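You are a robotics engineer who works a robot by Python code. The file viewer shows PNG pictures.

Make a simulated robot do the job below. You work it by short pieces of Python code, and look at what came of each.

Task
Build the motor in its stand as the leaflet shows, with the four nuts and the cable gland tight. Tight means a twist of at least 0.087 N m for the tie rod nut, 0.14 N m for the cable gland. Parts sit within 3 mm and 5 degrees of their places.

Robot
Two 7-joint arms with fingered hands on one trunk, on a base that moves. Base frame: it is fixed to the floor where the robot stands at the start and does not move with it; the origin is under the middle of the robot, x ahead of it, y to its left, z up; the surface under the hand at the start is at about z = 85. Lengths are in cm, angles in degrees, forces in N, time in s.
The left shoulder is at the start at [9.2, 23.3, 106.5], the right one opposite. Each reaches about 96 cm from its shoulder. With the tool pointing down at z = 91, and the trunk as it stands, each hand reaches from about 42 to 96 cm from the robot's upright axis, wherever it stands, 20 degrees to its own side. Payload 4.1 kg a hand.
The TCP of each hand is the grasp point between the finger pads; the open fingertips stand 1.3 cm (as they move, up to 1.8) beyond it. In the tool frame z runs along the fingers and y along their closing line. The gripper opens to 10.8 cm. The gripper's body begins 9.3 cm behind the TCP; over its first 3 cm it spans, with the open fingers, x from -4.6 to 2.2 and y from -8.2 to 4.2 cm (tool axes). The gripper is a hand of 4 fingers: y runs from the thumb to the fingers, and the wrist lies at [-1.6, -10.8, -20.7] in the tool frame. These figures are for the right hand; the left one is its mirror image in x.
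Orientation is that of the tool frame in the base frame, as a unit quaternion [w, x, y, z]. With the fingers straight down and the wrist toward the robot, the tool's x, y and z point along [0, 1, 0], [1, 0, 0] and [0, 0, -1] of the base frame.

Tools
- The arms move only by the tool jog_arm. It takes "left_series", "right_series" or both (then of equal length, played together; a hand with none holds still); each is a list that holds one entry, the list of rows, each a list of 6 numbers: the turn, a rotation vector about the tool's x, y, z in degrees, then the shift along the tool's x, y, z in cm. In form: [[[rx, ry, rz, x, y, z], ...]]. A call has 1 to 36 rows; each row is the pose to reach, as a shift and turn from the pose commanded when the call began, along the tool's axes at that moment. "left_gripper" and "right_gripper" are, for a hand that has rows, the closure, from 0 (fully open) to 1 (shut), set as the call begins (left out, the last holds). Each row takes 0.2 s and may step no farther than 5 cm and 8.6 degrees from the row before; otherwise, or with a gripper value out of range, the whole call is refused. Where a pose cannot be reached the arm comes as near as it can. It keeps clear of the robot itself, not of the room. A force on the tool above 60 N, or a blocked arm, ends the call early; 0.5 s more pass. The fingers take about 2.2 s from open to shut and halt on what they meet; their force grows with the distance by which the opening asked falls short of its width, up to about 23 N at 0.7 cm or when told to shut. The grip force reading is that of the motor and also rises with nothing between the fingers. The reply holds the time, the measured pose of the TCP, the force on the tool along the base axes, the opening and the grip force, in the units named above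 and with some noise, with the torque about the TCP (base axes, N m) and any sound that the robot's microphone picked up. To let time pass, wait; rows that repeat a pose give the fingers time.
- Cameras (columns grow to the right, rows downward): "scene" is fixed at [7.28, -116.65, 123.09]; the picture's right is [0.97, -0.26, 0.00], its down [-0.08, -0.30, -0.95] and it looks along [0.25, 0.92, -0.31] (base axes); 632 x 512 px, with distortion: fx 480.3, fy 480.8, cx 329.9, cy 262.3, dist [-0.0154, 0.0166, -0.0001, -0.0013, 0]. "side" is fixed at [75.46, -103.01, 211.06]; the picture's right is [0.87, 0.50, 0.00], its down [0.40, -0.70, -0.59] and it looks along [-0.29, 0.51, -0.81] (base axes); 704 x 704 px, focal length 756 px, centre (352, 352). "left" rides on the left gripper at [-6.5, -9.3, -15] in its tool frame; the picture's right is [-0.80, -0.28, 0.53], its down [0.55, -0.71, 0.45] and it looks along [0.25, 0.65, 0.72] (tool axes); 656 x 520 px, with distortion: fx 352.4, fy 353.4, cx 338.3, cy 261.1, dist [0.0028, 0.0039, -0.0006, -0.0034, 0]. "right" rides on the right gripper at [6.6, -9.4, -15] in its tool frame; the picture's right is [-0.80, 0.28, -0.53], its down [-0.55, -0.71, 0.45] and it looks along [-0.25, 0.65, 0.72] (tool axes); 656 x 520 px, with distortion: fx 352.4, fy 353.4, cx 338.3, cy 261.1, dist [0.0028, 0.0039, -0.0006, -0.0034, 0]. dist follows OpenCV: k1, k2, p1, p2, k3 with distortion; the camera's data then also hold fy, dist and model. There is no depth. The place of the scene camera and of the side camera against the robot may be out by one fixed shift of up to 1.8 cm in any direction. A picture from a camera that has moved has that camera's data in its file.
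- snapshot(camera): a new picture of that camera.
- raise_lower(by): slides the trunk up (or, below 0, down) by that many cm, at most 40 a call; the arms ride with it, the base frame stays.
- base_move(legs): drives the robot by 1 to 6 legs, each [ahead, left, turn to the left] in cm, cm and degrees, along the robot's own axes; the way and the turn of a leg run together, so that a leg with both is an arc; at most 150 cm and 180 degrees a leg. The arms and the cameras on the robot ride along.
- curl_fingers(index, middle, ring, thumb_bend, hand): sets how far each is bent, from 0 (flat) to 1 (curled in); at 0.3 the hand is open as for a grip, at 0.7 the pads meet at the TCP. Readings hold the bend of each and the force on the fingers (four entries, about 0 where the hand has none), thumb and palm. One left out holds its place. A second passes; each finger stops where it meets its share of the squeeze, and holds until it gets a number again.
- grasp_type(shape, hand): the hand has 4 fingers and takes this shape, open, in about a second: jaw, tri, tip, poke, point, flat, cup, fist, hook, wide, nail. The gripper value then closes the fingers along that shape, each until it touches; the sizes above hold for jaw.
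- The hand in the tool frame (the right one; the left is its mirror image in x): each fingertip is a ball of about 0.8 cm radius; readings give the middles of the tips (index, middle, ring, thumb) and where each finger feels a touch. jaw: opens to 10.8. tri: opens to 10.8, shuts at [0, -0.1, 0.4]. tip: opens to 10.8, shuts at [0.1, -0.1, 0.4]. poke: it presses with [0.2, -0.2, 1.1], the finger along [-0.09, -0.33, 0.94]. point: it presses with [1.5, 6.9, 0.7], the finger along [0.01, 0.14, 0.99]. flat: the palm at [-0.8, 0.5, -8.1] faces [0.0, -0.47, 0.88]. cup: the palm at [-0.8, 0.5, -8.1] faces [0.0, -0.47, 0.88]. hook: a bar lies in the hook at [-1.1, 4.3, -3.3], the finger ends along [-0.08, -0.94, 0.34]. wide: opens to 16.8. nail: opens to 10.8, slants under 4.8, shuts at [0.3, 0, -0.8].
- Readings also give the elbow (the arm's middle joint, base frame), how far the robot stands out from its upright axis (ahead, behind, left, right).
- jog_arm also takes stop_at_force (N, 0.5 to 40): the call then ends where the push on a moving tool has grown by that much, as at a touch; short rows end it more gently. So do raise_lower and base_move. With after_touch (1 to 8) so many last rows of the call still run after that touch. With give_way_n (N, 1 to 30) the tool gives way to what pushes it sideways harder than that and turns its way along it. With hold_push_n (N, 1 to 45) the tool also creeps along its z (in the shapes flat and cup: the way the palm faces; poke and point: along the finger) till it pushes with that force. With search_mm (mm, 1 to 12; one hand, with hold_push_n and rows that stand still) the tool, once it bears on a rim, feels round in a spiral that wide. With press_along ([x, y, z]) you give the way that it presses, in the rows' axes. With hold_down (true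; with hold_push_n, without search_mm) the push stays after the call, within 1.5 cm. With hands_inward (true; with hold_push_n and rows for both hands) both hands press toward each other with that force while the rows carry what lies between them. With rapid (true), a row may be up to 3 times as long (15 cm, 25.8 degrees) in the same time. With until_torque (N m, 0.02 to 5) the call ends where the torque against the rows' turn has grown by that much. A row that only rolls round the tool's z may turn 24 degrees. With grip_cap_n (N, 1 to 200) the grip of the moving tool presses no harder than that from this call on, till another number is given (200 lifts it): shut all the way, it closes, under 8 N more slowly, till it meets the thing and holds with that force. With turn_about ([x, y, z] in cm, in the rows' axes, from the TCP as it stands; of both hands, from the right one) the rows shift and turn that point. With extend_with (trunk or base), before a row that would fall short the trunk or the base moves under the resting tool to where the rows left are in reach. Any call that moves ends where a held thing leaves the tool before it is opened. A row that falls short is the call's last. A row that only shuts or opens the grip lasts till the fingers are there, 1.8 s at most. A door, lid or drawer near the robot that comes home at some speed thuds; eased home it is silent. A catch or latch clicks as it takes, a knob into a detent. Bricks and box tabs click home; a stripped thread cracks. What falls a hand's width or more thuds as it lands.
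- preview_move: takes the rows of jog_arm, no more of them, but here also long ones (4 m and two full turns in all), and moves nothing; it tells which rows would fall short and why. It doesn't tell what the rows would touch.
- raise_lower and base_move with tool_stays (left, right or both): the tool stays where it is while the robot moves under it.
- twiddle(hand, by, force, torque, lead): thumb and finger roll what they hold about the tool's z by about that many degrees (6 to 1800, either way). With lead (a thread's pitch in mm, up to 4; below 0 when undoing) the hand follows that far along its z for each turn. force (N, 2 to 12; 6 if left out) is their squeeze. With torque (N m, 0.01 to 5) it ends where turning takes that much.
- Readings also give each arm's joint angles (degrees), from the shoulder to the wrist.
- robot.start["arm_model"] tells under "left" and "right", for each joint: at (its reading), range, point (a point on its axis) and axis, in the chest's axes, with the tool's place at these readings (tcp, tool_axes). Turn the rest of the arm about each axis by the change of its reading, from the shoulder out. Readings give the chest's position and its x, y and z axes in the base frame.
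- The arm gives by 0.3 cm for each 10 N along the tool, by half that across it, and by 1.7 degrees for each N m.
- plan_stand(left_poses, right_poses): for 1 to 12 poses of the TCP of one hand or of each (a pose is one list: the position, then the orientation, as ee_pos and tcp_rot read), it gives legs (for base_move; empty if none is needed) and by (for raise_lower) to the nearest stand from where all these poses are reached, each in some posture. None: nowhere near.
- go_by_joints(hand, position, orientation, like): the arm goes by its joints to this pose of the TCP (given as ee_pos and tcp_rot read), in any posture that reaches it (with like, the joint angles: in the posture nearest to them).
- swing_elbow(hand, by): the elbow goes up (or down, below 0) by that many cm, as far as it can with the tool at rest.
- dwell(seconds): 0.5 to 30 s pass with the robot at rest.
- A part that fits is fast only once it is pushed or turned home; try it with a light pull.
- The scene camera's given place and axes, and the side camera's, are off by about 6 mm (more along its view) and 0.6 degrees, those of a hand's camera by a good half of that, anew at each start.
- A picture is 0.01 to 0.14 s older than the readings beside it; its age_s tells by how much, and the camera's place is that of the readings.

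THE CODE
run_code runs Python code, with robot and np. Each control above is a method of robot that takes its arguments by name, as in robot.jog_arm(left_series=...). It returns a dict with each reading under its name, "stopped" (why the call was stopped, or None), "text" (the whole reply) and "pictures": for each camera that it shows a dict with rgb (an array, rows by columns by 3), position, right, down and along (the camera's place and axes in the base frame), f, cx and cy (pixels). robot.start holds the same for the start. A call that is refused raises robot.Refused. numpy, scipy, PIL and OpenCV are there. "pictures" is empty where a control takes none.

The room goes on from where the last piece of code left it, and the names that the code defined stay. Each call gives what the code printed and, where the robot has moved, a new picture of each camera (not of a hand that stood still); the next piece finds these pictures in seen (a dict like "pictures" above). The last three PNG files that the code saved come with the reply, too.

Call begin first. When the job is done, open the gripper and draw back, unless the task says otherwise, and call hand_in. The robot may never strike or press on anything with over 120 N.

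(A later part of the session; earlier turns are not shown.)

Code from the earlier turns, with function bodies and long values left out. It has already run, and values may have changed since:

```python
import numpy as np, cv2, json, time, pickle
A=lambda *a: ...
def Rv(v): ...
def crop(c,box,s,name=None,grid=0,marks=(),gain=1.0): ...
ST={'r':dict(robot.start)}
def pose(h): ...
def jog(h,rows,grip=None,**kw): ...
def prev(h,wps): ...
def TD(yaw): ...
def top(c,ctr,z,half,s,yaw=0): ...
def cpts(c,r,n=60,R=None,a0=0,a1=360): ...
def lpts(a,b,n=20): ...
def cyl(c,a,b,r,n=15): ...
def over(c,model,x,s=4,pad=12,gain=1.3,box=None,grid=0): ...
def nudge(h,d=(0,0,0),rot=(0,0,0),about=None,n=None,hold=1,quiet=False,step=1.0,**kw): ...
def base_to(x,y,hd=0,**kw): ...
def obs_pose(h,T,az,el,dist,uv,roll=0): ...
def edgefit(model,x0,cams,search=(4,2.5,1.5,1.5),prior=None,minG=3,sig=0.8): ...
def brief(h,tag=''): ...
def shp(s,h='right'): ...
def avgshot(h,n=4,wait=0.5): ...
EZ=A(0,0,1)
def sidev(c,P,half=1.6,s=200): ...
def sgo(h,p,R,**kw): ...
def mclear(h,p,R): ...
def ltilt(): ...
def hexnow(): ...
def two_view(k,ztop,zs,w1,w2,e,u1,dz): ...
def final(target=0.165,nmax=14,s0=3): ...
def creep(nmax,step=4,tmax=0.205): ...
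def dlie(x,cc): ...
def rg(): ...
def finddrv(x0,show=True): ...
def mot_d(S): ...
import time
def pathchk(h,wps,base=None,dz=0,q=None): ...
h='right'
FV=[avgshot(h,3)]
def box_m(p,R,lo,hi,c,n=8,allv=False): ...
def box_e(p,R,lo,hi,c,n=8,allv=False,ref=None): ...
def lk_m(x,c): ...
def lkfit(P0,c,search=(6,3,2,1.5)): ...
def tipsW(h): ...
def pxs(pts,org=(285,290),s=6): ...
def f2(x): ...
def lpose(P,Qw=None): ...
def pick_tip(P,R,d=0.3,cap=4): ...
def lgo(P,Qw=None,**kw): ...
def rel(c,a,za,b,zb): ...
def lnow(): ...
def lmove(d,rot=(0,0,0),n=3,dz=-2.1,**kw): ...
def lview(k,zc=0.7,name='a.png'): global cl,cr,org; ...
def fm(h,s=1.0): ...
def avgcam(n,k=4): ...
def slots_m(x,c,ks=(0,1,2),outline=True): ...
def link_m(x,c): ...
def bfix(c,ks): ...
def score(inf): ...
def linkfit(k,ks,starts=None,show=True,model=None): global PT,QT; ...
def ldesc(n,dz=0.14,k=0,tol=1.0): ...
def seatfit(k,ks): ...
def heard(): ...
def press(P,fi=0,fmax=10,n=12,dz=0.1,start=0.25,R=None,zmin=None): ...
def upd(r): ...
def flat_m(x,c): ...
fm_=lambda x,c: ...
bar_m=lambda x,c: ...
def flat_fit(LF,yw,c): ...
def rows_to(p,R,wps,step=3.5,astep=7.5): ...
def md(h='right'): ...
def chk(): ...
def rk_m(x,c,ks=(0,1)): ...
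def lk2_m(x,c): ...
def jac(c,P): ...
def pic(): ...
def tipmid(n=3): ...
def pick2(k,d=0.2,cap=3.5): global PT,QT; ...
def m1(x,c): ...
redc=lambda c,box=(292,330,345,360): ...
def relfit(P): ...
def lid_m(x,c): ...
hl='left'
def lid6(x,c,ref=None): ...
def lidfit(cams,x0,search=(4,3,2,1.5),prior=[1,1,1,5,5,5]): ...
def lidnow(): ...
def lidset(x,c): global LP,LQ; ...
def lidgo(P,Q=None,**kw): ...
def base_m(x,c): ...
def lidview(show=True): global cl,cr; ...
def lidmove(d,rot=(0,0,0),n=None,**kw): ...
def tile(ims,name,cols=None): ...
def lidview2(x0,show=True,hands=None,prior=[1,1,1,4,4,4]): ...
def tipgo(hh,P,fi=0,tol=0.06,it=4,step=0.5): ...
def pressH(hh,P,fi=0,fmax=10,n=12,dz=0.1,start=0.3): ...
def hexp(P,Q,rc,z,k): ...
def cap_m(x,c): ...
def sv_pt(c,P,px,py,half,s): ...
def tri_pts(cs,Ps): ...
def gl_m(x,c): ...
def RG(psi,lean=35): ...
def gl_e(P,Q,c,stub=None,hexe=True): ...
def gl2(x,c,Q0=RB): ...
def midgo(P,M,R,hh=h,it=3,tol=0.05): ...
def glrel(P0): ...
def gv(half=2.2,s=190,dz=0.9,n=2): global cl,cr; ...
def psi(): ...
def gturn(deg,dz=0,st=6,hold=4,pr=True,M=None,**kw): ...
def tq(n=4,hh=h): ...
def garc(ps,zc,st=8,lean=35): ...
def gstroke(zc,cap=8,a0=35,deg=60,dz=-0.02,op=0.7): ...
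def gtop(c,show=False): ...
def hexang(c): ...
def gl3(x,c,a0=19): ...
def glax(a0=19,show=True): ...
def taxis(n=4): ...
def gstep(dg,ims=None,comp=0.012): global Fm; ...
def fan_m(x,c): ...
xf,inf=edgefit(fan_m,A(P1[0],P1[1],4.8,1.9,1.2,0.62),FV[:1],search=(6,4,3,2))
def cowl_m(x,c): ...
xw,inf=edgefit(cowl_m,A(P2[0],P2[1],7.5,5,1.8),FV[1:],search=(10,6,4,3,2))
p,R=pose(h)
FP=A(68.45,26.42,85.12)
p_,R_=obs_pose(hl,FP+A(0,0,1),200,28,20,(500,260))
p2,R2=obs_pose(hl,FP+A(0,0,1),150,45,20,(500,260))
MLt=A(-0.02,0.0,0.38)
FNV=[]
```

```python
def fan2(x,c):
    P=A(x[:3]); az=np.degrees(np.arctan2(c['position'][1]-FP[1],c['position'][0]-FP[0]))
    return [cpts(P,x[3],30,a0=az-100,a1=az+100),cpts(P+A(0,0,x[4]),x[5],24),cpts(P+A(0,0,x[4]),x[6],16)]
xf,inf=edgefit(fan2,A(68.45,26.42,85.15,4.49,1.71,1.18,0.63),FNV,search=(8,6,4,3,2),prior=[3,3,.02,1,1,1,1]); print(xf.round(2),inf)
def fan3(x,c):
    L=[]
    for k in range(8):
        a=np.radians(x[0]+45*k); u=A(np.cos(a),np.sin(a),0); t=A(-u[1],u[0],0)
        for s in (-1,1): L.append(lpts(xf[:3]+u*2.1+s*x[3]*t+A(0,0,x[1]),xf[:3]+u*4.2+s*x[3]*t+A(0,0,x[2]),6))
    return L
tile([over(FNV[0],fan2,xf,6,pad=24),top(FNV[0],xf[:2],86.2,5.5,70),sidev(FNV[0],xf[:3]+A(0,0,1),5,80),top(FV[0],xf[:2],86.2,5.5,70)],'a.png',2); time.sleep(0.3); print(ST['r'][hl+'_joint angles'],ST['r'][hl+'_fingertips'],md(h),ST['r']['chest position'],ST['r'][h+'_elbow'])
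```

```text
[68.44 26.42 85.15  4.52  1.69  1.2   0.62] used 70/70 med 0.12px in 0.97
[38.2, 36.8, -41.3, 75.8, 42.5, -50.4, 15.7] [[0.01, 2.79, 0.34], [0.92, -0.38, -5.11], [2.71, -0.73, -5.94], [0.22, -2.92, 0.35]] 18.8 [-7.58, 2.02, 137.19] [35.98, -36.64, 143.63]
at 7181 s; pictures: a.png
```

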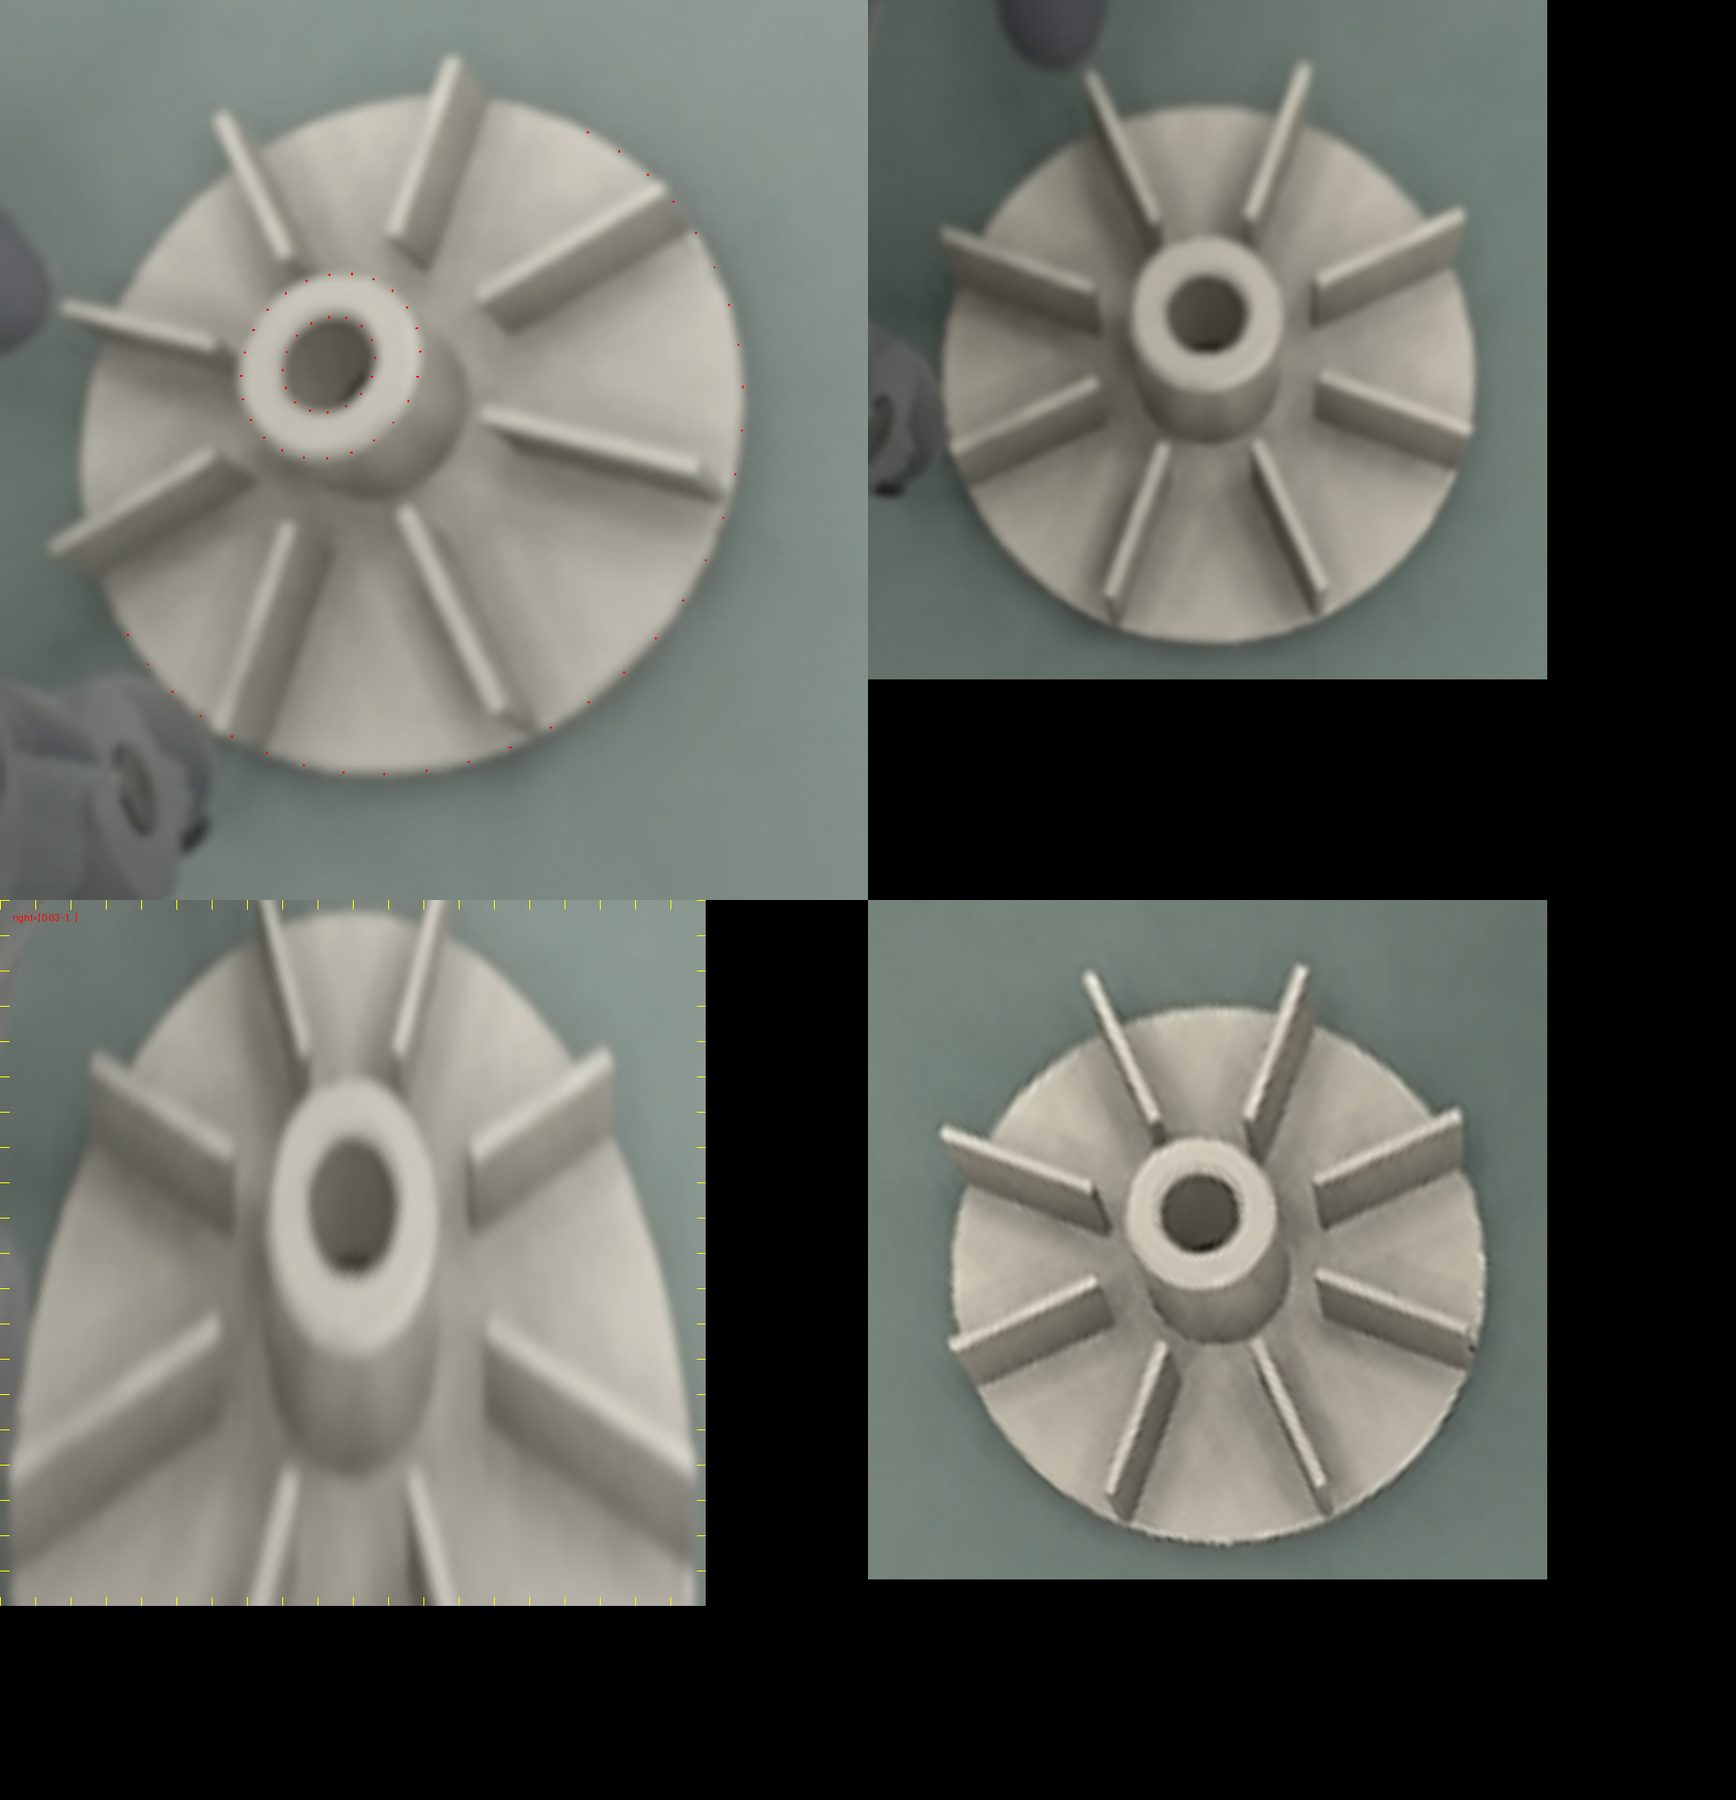

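```python
r=upd(robot.raise_lower(by=-7,tool_stays='left')); print(md(h))
FP=xf[:3].copy(); RF=TD(1.5); jog(hl,[[0]*6]*3,grip=0.66,grip_cap_n=5)
sgo(hl,FP+A(0,0,3.2)-RF@MLt,RF,step=2); t=A(ST['r'][hl+'_fingertips']); print(t[[0,3]])
def fan4(x,c):
    P=A(x[:3]); az=np.degrees(np.arctan2(c['position'][1]-FP[1],c['position'][0]-FP[0]))
    return [cpts(P,4.52,30,a0=az-10,a1=az+130),cpts(P+A(0,0,1.69),1.2,24),cpts(P+A(0,0,1.69),0.62,16)]
MF=A(0.0,-0.05,0.36)
def fanrel(zc):
    c=avgshot(hl,2); x,inf=edgefit(fan4,FP,[c],search=(5,4,3,2),prior=[1,1,.02]); return x,x+A(0,0,zc)-c['tp']-c['tR']@MF,c,inf
x,d,c,inf=fanrel(3.2); print(x,d,inf)
nudge(hl,d+A(0,0,-1.4),step=0.4,hold=2,quiet=True)
x,d,c,inf=fanrel(1.8); print(x,d,inf)
nudge(hl,d+A(0,0,-0.6),step=0.2,hold=3)
x,d,c,inf=fanrel(1.2); print(x,d,inf)
over(c,fan4,x,6,pad=30).save('a.png'); time.sleep(0.3)
```

```text
12.5
[l] t=7185 p=[68.43 26.37 88.66] yaw=1.6 tilt=0.5 F=[-0.2  0.2  0.4] T=[-0.02 -0.01  0.02] w=3.57 g=0.0 ff=[0.0, 0.0, 0.0, 0.0, 0.0, 0.0]  
[[-0.02  2.54  0.32]
 [ 0.21 -2.71  0.33]]
[68.46 26.44 85.16] [ 0.1   0.04 -0.06] used 68/70 med 0.18px in 0.93
[68.53 26.51 85.16] [ 0.   -0.03  0.03] used 66/70 med 0.25px in 0.92
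[l] t=7189 p=[68.6  26.46 86.68] yaw=1.5 tilt=0.3 F=[-0.6  0.2  0.7] T=[0.01 0.01 0.01] w=3.54 g=0.1 ff=[0.1, 0.0, 0.0, 0.0, 0.3, 0.0]  
[68.53 26.51 85.16] [-0.03  0.07 -0.02] used 66/70 med 0.34px in 0.76
at 7189 s; pictures: scene, right, left, side, a.png
```

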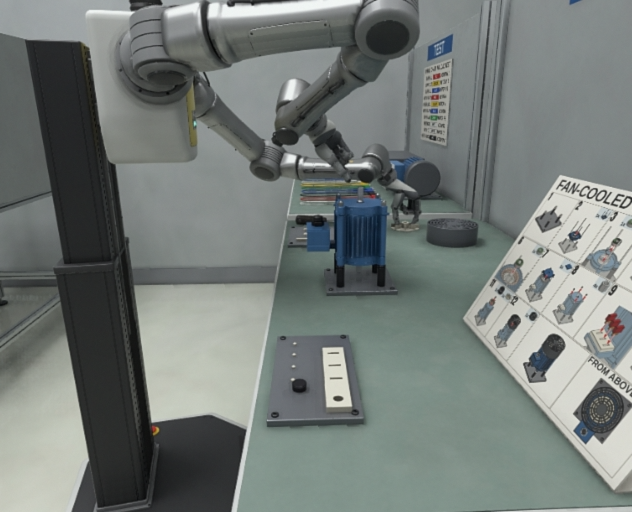

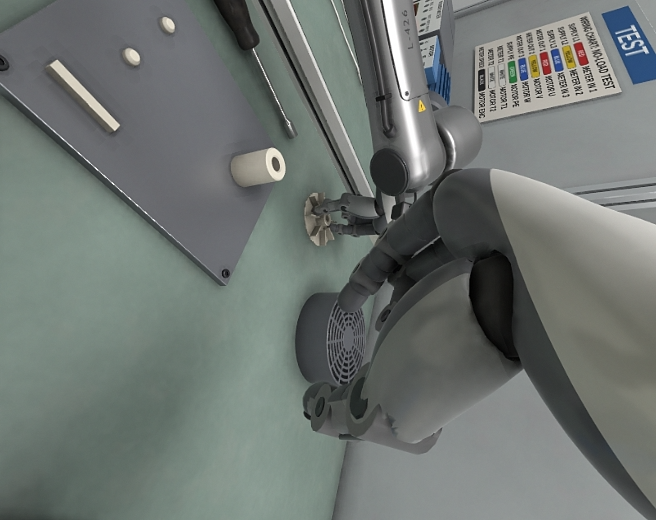

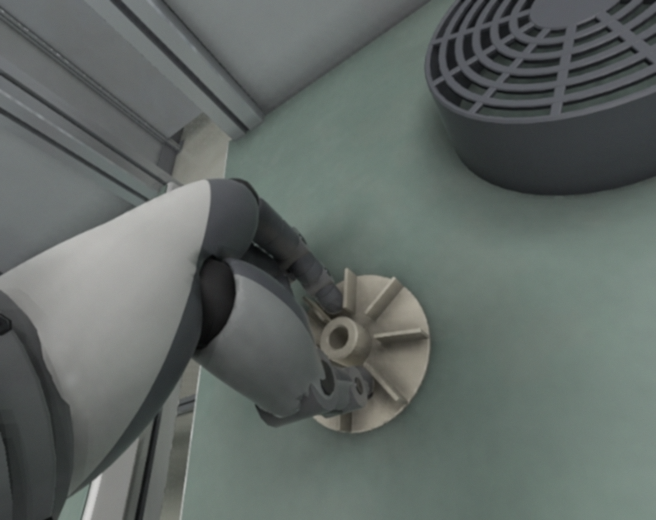

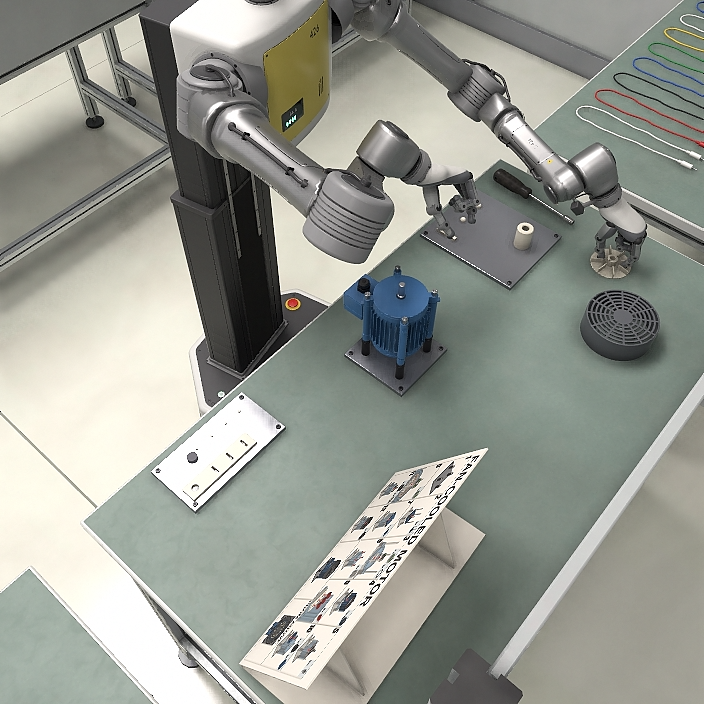

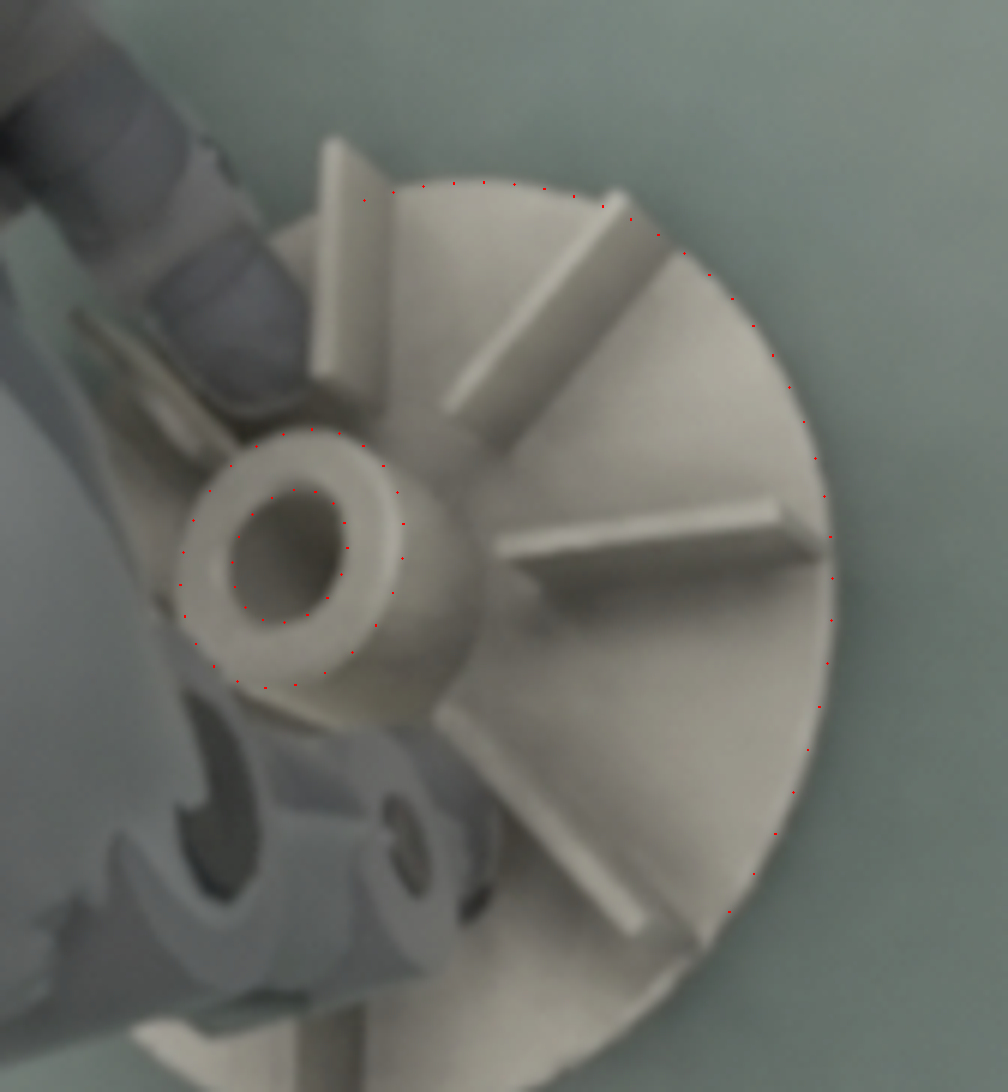

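```python
f0=fm(hl,1.0)
r=jog(hl,[[0]*6]*7,grip=0.95,grip_cap_n=5); brief(hl); print(A(r[hl+'_fingertips'])[[0,3]])
def fan5(x,c,ctr=None):
    P=A(x[:3]); Q=Rv(A(x[3],x[4],0)); ctr=P if ctr is None else ctr; az=np.degrees(np.arctan2(c['position'][1]-ctr[1],c['position'][0]-ctr[0]))
    return [cpts(P,4.52,40,R=Q,a0=az-60,a1=az+160),cpts(P+Q@A(0,0,1.69),1.2,24,R=Q),cpts(P+Q@A(0,0,1.69),0.62,16,R=Q)]
def faninh(show=True):
    global FIH,FQ
    c=avgshot(hl,3); P0=c['tp']+c['tR']@FIH; n=c['tR']@FQ; m=lambda x,c:fan5(x,c,P0)
    x,inf=edgefit(m,np.r_[P0,np.degrees(-n[1]),np.degrees(n[0])],[c],search=(5,4,3,2),prior=[1,1,1,5,5])
    FIH=c['tR'].T@(x[:3]-c['tp']); FQ=c['tR'].T@Rv(A(x[3],x[4],0))[:,2]; print('fan',x.round(2),'in hand',FIH.round(2),FQ.round(3),inf)
    if show: over(c,m,x,5,pad=30).save('a.png'); time.sleep(0.3)
    return x,c
p,R=pose(hl); FIH=R.T@(x-p); FQ=R.T@EZ
faninh(False)
nudge(hl,(0,0,2),step=0.25,hold=3); print(fm(hl,1.0)-f0, A(ST['r'][hl+'_fingertips'])[[0,3]])
x,c=faninh()
```

```text
[l] t=7192 p=[68.6  26.44 86.7 ] yaw=1.5 tilt=0.3 F=[-0.2 -0.8  0. ] T=[ 0.01 -0.01 -0.01] w=1.87 g=5.1 ff=[8.7, 0.1, 0.0, 0.1, 7.0, 0.1]  
[[ 0.07  1.78  0.54]
 [ 0.06 -2.01  0.31]]
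fan [68.7  26.37 85.36  0.49  0.15] in hand [-0.04  0.09  1.41] [-0.01 -0.   -1.  ] used 73/80 med 0.17px in 0.92
[l] t=7195 p=[68.47 26.42 88.67] yaw=1.5 tilt=0.3 F=[-1.1  0.4 -0.6] T=[ 0.03 -0.01  0.01] w=1.88 g=4.7 ff=[8.1, 0.1, 0.0, 0.0, 7.0, 0.0]  
[-0.1  0.1  0.5] [[ 0.01  1.63  0.53]
 [ 0.06 -2.01  0.31]]
fan [68.53 26.36 87.34  1.18  0.42] in hand [-0.06  0.05  1.35] [-0.02  0.   -1.  ] used 72/80 med 0.15px in 0.93
at 7196 s; pictures: scene, left, side, a.png
```

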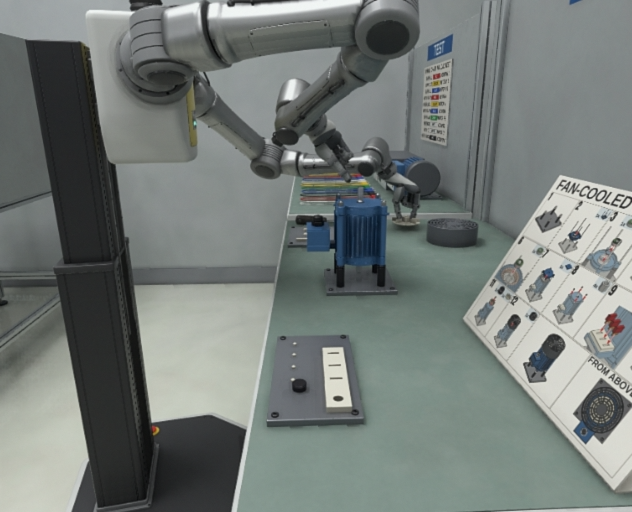

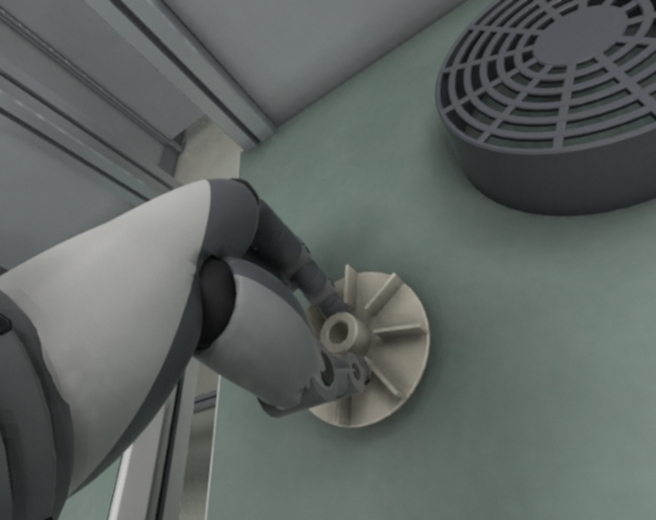

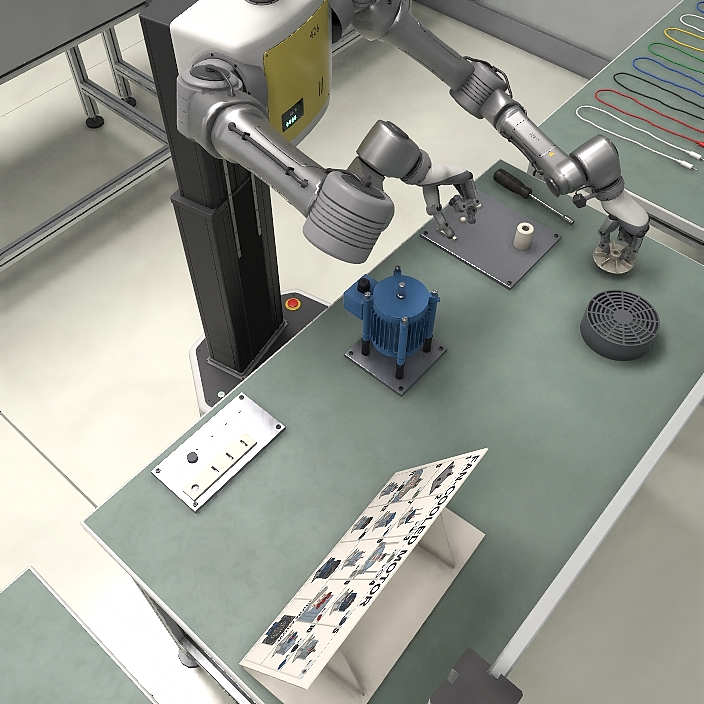

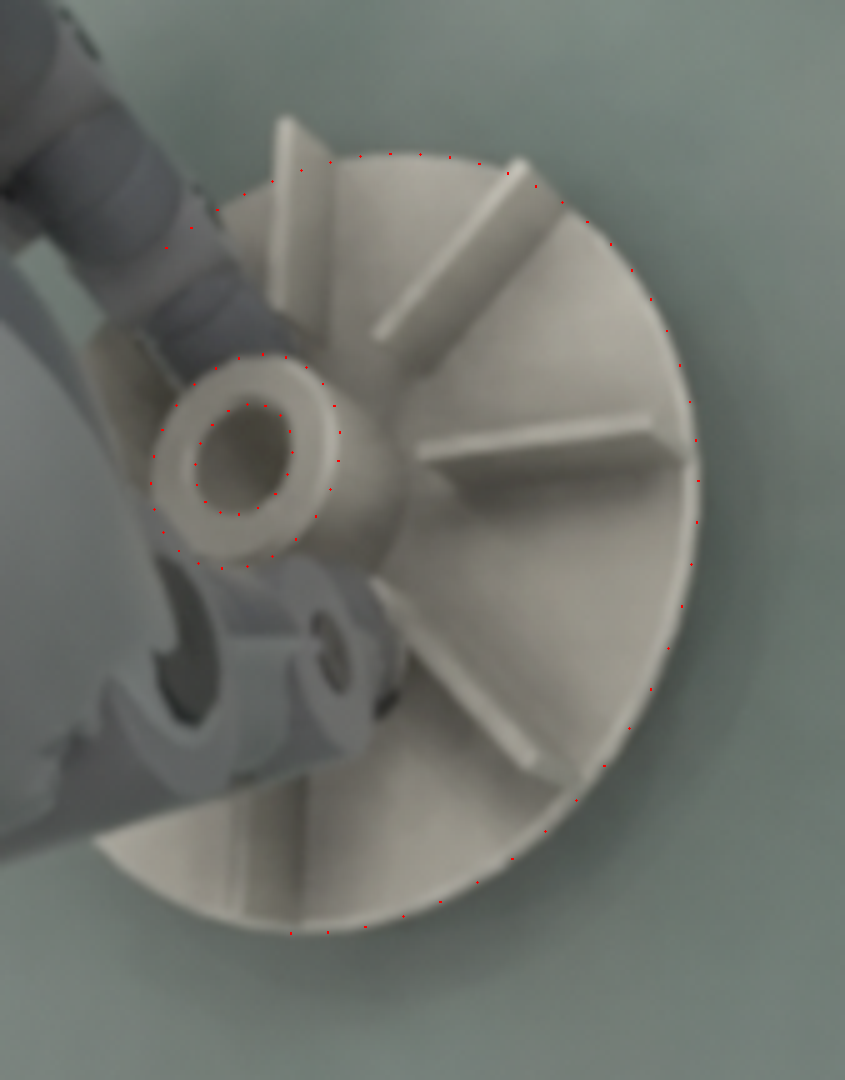

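```python
p,R=pose(hl); sgo(hl,p+A(0,0,8),R,step=1.2,quiet=True); sgo(hl,A(56,28,104),TD(-30),step=1.8,astep=5)
r=upd(robot.raise_lower(by=7)); base_to(-24,2); base_to(-24,-30)
x,c=faninh(False); brief(hl); brief(h)
SHF=A(38.2,-19.4,106.6)
for az,el,dist in ((225,6,21),(220,8,22),(215,8,22)):
    p_,R_=obs_pose(h,SHF,az,el,dist,(150,260)); print(az,p_.round(1),mclear(h,p_,R_),prev(h,[(p_,R_)])[:120]); pathchk(h,[(p_,R_)]); pathchk(h,[(p_,R_)],q=[4,21,-54,107,-64,-42,82])
pathchk(hl,[(SHF+A(0,0,2),TD(-75))])
```

```text
[l] t=7200 p=[ 56.05  28.03 104.04] yaw=-30.0 tilt=0.0 F=[ 0.3  0.6 -0.1] T=[ 0.02 -0.01 -0.01] w=1.9 g=5.2 ff=[8.1, 0.0, 0.0, 0.1, 7.9, 0.1]  
base [-23.68, 2.07, -0.6] None 
base [-23.92, -30.13, -0.2] None 
fan [ 40.38  -4.12 109.5    2.46   1.66] in hand [-0.05 -0.07  1.45] [-0.02  0.05 -1.  ] used 67/80 med 0.16px in 0.87
[l] t=7207 p=[ 40.47  -4.18 110.93] yaw=-30.1 tilt=0.0 F=[ 0.1 -0.2 -0.1] T=[ 0.03 -0.01  0.03] w=1.91 g=4.7 ff=[8.2, 0.0, 0.1, 0.1, 18.0, 0.0]  
[r] t=7207 p=[ 25.29 -32.08 113.01] yaw=69.7 tilt=35.2 F=[-0.3 -0.6  0. ] T=[ 0.04 -0.03  0.02] w=4.5 g=0.1 ff=[0.0, 0.0, 0.1, 0.1, 0.1, 0.0]  
225 [ 41.2 -29.5 108.2] (0.8, 105.0, 117.3) every row is in reach
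right fingertips at the last pose, as now bent (base frame): [[42.6, -28.3, 110.5], [38.0, -32.8, 
   [ 41.2 -29.5 108.2] [ 41.  41. -70.  96. -71. -33. 127.] 0 motor 13.6 0.8 leaf 26.5
   [ 41.2 -29.5 108.2] [ 20.  24. -41.  96. -60.  -9.  90.] 0 motor 13.6 0.8 leaf 28.3
220 [ 39.6 -30.3 108.5] (1.5, 105.3, 117.8) every row is in reach
right fingertips at the last pose, as now bent (base frame): [[41.2, -29.2, 110.7], [36.2, -33.3, 
   [ 39.6 -30.3 108.5] [ 46.  44. -80. 102. -59. -46. 120.] 0 motor 14.7 1.5 leaf 30.1
   [ 39.6 -30.3 108.5] [ 20.  27. -47. 103. -51. -22.  82.] 0 motor 14.7 1.5 leaf 31.4
215 [ 38.6 -30.4 108.5] (1.5, 105.3, 117.8) every row is in reach
right fingertips at the last pose, as now bent (base frame): [[40.3, -29.5, 110.7], [34.9, -33.0, 
   [ 38.6 -30.4 108.5] [ 48.  43. -86. 105. -54. -57. 117.] 0 motor 14.7 1.5 leaf 32.2
   [ 38.6 -30.4 108.5] [ 18.  25. -48. 105. -52. -30.  80.] 0 motor 14.7 1.5 leaf 33.1
   [ 38.2 -19.4 108.6] [ 48.  43. -40. 108.  76. -73. -15.] 0 motor 15.2 2.3 leaf 42.4
at 7207 s; pictures: scene, right, left, side
```

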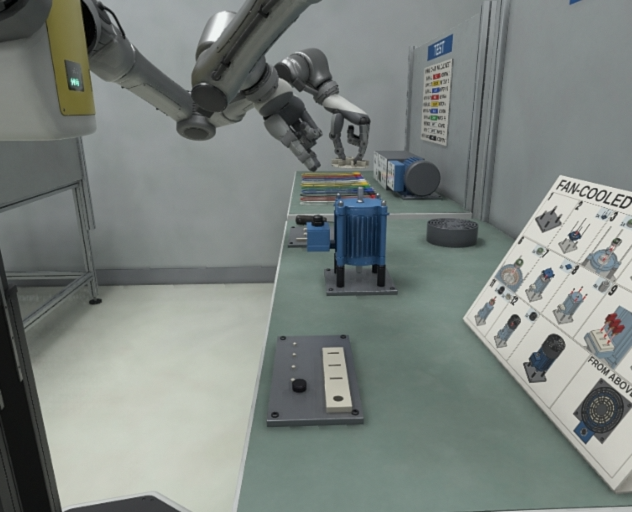

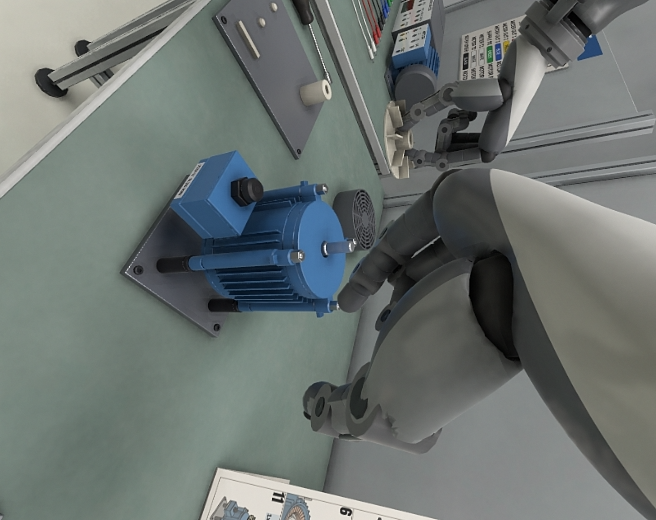

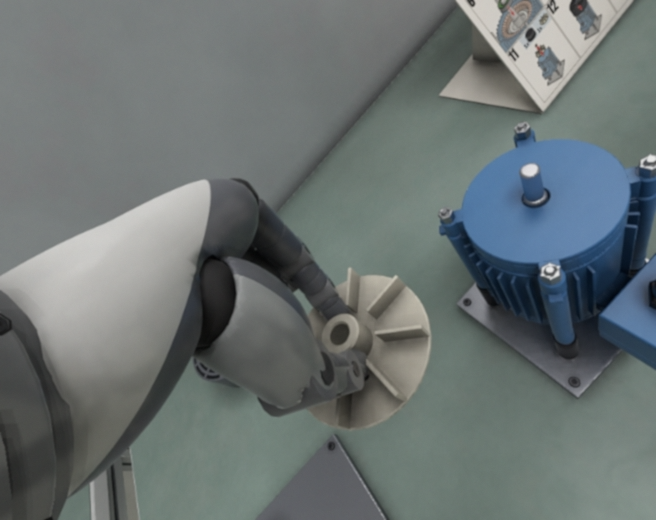

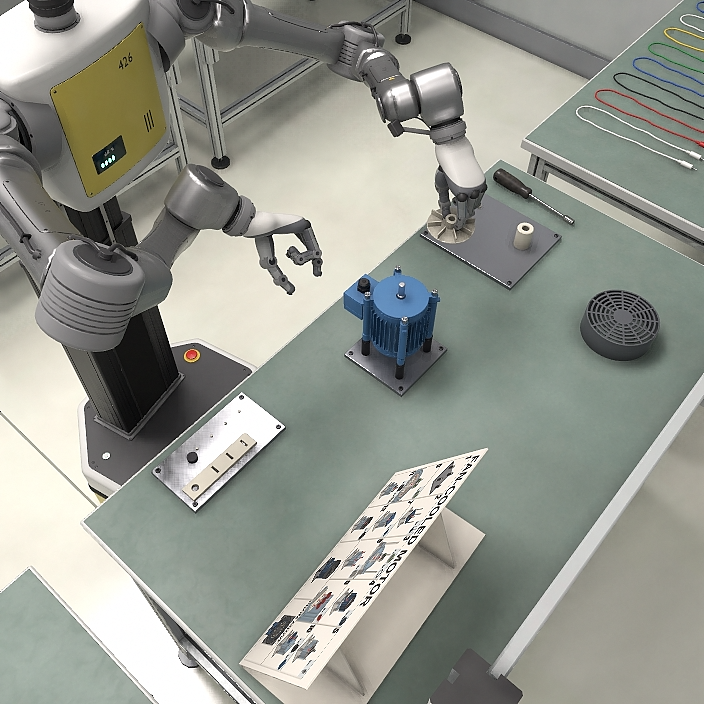

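```python
pW,RW=obs_pose(h,SHF+A(0,0,0.3),220,6,23,(130,260)); print(pW)
jog(h,[[0]*6]*2,grip=0.9); sgo(h,pW+A(-6,-4,4),RW,step=3); sgo(h,pW,RW,step=2); print(ST['r'][h+'_joint angles'])
def fan_pose(P,yaw):
    R0=TD(yaw); n=R0@FQ; ax=np.cross(n,EZ); R=Rv(np.degrees(ax))@R0; return A(P)-R@FIH,R
p_,R_=fan_pose(SHF+A(0,5,3.5),-75); sgo(hl,p_,R_,step=1.5,astep=5)
p_,R_=fan_pose(SHF+A(0,0,2.0),-75); sgo(hl,p_,R_,step=0.8)
x,cl=faninh(False); cr=avgshot(h,3,wait=0)
tile([sidev(cr,SHF+A(0,0,0.5),6,75),crop(cl,(250,150,600,500),2.57)],'a.png'); time.sleep(0.3)
```

```text
[ 38.86 -31.61 109.14]
[r] t=7212 p=[ 32.71 -35.72 113.13] yaw=28.6 tilt=58.4 F=[0.3 0.2 0. ] T=[0.   0.01 0.01] w=1.13 g=0.0 ff=[0.0, 0.1, 0.0, 0.0, 0.1, 0.0]  
[r] t=7213 p=[ 38.85 -31.5  109.34] yaw=28.9 tilt=58.4 F=[-0.5 -0.6 -0.9] T=[-0.03 -0.02  0.  ] w=1.13 g=0.0 ff=[0.0, 0.1, 0.0, 0.0, 0.0, 0.0]  
[49.0, 45.2, -86.6, 104.0, -61.0, -54.4, 123.9]
[l] t=7215 p=[ 38.4  -14.48 111.71] yaw=-75.3 tilt=3.0 F=[ 0.  0. -1.] T=[-0.02  0.01  0.  ] w=1.83 g=5.1 ff=[8.3, 0.0, 0.1, 0.0, 18.0, 0.1]  
[l] t=7217 p=[ 38.2  -19.41 109.88] yaw=-74.6 tilt=2.6 F=[-0.4 -0.8 -1.1] T=[ 0.02  0.02 -0.02] w=1.69 g=5.0 ff=[8.5, 0.0, 0.0, 0.0, 18.1, 0.1]  
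fan [ 38.09 -19.3  108.45  -0.14  -0.55] in hand [-0.06 -0.11  1.43] [-0.03  0.03 -1.  ] used 76/80 med 0.23px in 0.88
at 7218 s; pictures: scene, right, left, side, a.png
```

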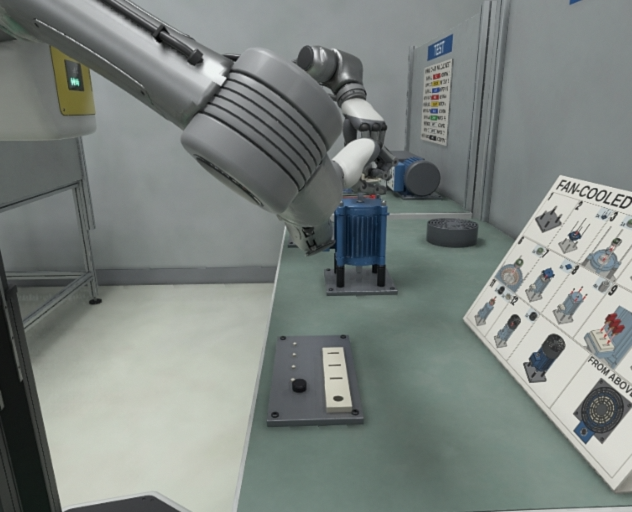

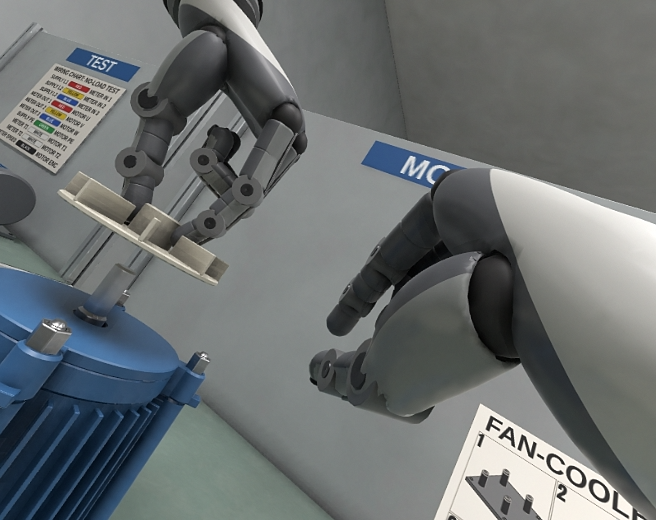

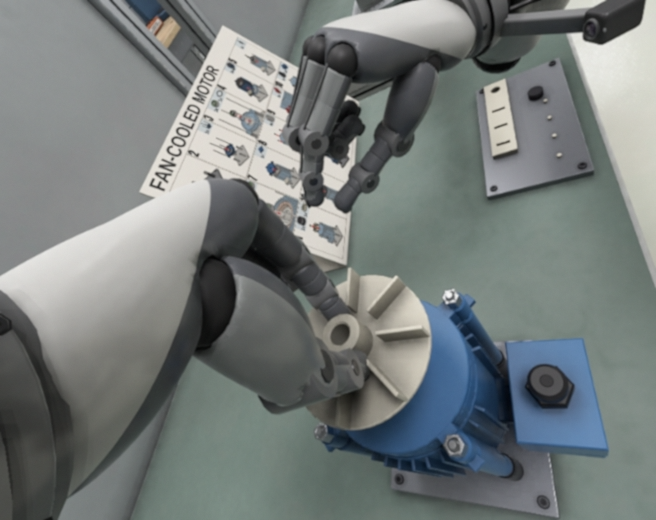

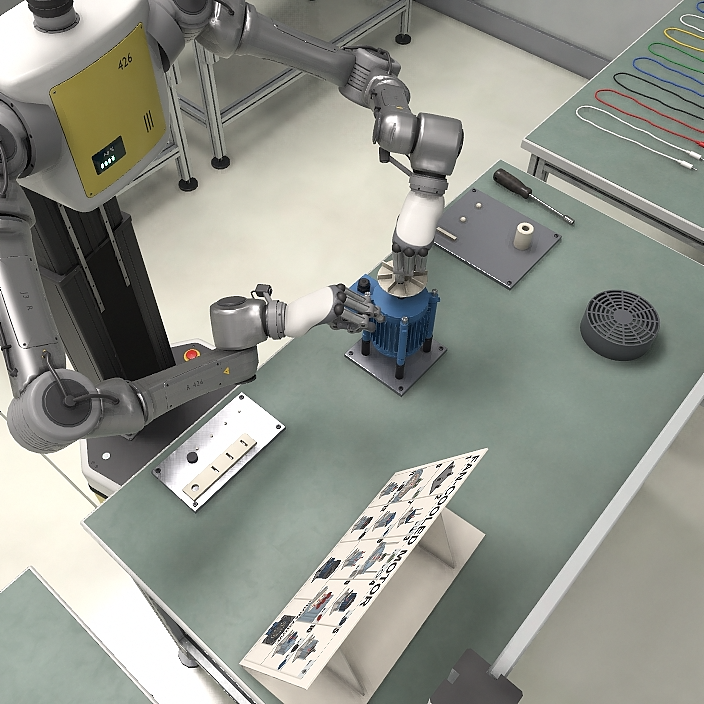

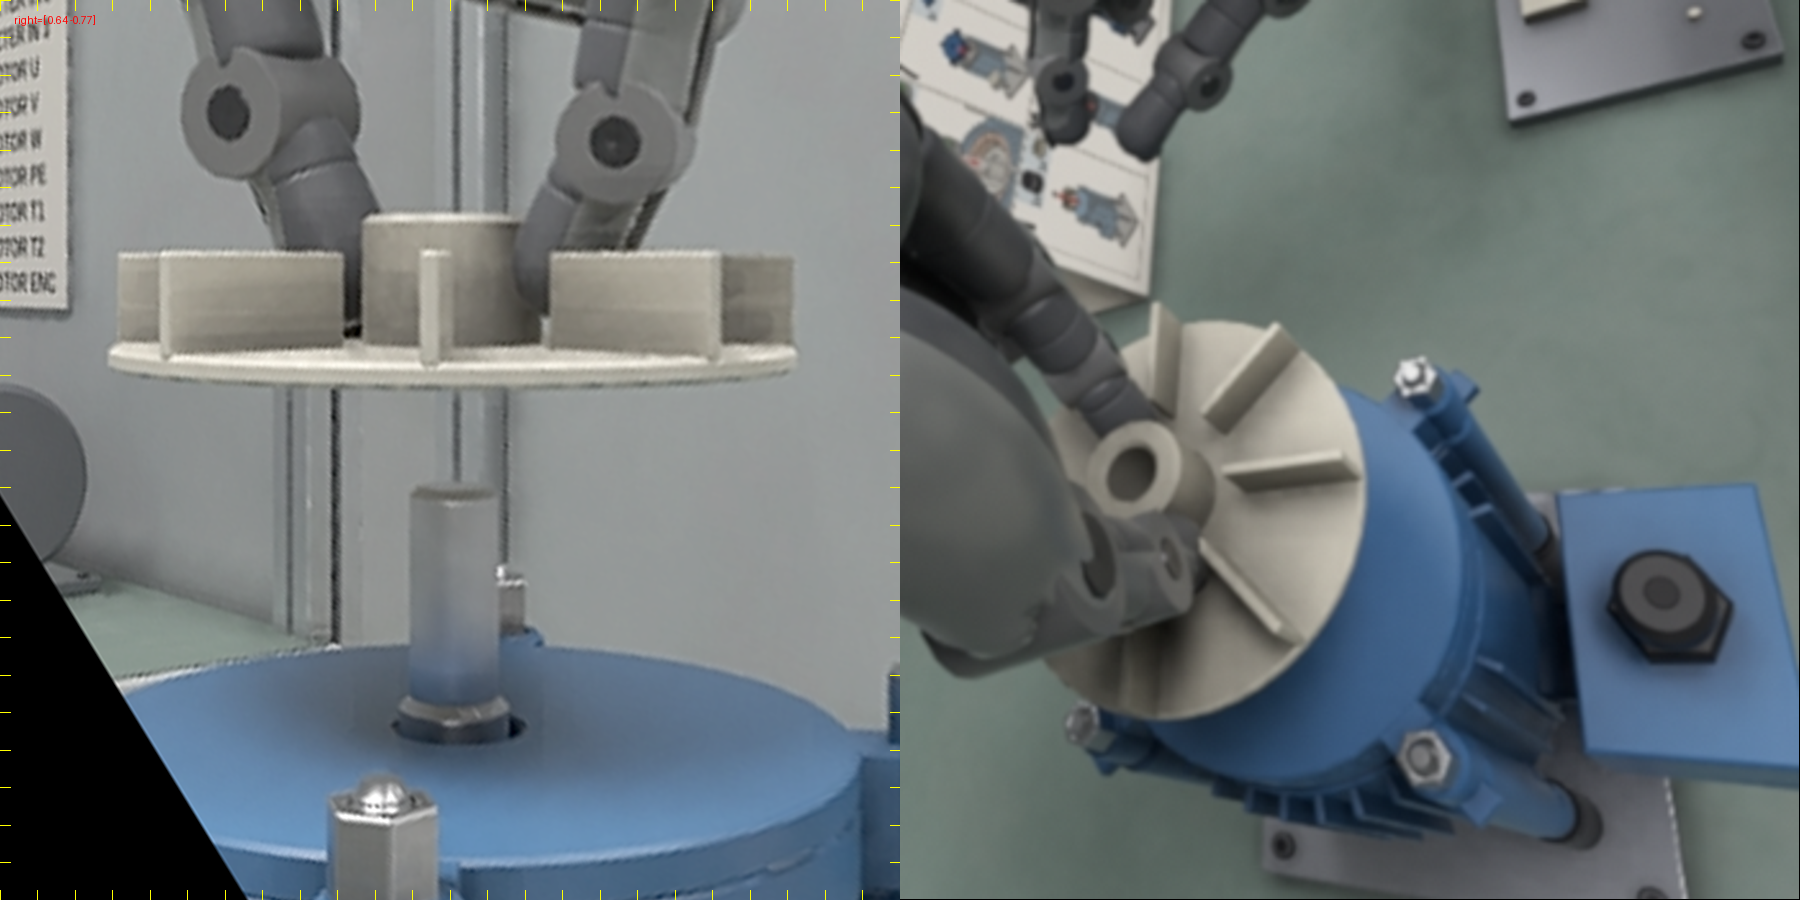

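```python
def mot_m(x,c,arc=None,nuts=(0,1,2,3),shaft=False):
    P=A(x[0],x[1],0); az=np.degrees(np.arctan2(c['position'][1]+19.4,c['position'][0]-38.2)); arc=arc or (-180,180)
    L=[cpts(P+A(0,0,103.38+x[2]),x[3],50,a0=az+arc[0],a1=az+arc[1])]
    for k in nuts:
        a=np.radians(225+90*k-11.39+x[4]); L.append(cpts(P+A(6.18*np.cos(a),6.18*np.sin(a),104.3+x[2]),0.52,12))
    if shaft: L+=cyl(c,P+A(x[5],x[6],104.2),P+A(x[5],x[6],106.3),0.59,12)
    return L
m0=lambda x,c:mot_m(x,c,shaft=True)
x0,inf=edgefit(m0,A(38.2,-19.4,0,5.3,0,0,0),[c],search=(6,4,3,2),prior=[1,1,.03,1,1,.1,.1]); print(x0.round(2),inf)
m1=lambda x,c:mot_m(x,c,arc=(-45,95),nuts=(0,2,3))
def fanoff(show=True,RS=None):
    global cl,cr
    xf_,cl=faninh(False); cr=avgshot(h,2,wait=0)
    x1,inf=edgefit(m1,A(38.2,-19.4,0,x0[3],0),[cl],search=(4,3,2,1.5),prior=[1,1,.05,.01,1]); 
    d=xf_[:2]-x1[:2]; v=A(38.2,-19.4)-cl['position'][:2]; v/=np.linalg.norm(v); u=A(v[1],-v[0]); oL=d@u
    def ms(x,c): return cyl(c,SHF+A(*x[:2],-2.2),SHF+A(*x[:2],-0.3),0.59,14)
    v2=A(38.2,-19.4)-cr['position'][:2]; v2/=np.linalg.norm(v2); u2=A(v2[1],-v2[0])
    xs,inf2=edgefit(lambda x,c:ms(np.r_[u2*x[0]],c),A([0.]),[cr],search=(4,3,2))
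    zf=xf_[2]+0.1
    mf=lambda x,c:cyl(c,A(*(SHF[:2]+u2*x[0]),zf+1.25),A(*(SHF[:2]+u2*x[0]),zf+1.6),1.2,5)+cyl(c,A(*(SHF[:2]+u2*x[0]),zf-0.06),A(*(SHF[:2]+u2*x[0]),zf+0.06),4.56,8)
    xh,inf3=edgefit(mf,A([xs[0]]),[cr],search=(4,3,2)); oR=xh[0]-xs[0]
    dd=np.linalg.solve(A([u,u2]),A(oL,oR)); print('mot',x1.round(2),inf,'| left lateral %.3f along %.3f, right lateral %.3f'%(oL,d@v,oR),inf3,'-> offset',dd.round(3),'z %.2f'%xf_[2])
    if show: tile([sidev(cr,SHF+A(0,0,0.3),5,90),over(cl,m1,x1,4,pad=12)],'a.png'); time.sleep(0.3)
    return dd,xf_
dd,xf_=fanoff()
```

```text
[ 38.24 -19.56   0.     5.19  -0.04   0.02   0.03] used 105/122 med 0.27px in 0.75
fan [ 38.09 -19.28 108.45  -0.14  -0.55] in hand [-0.06 -0.11  1.43] [-0.03  0.03 -1.  ] used 76/80 med 0.22px in 0.89
mot [ 38.14 -19.41  -0.01   5.19  -0.8 ] used 74/86 med 0.41px in 0.66 | left lateral -0.059 along -0.129, right lateral -0.033 used 18/26 med 1.46px in 0.33 -> offset [0.02 0.06] z 108.45
at 7218 s; pictures: scene, side, a.png
```

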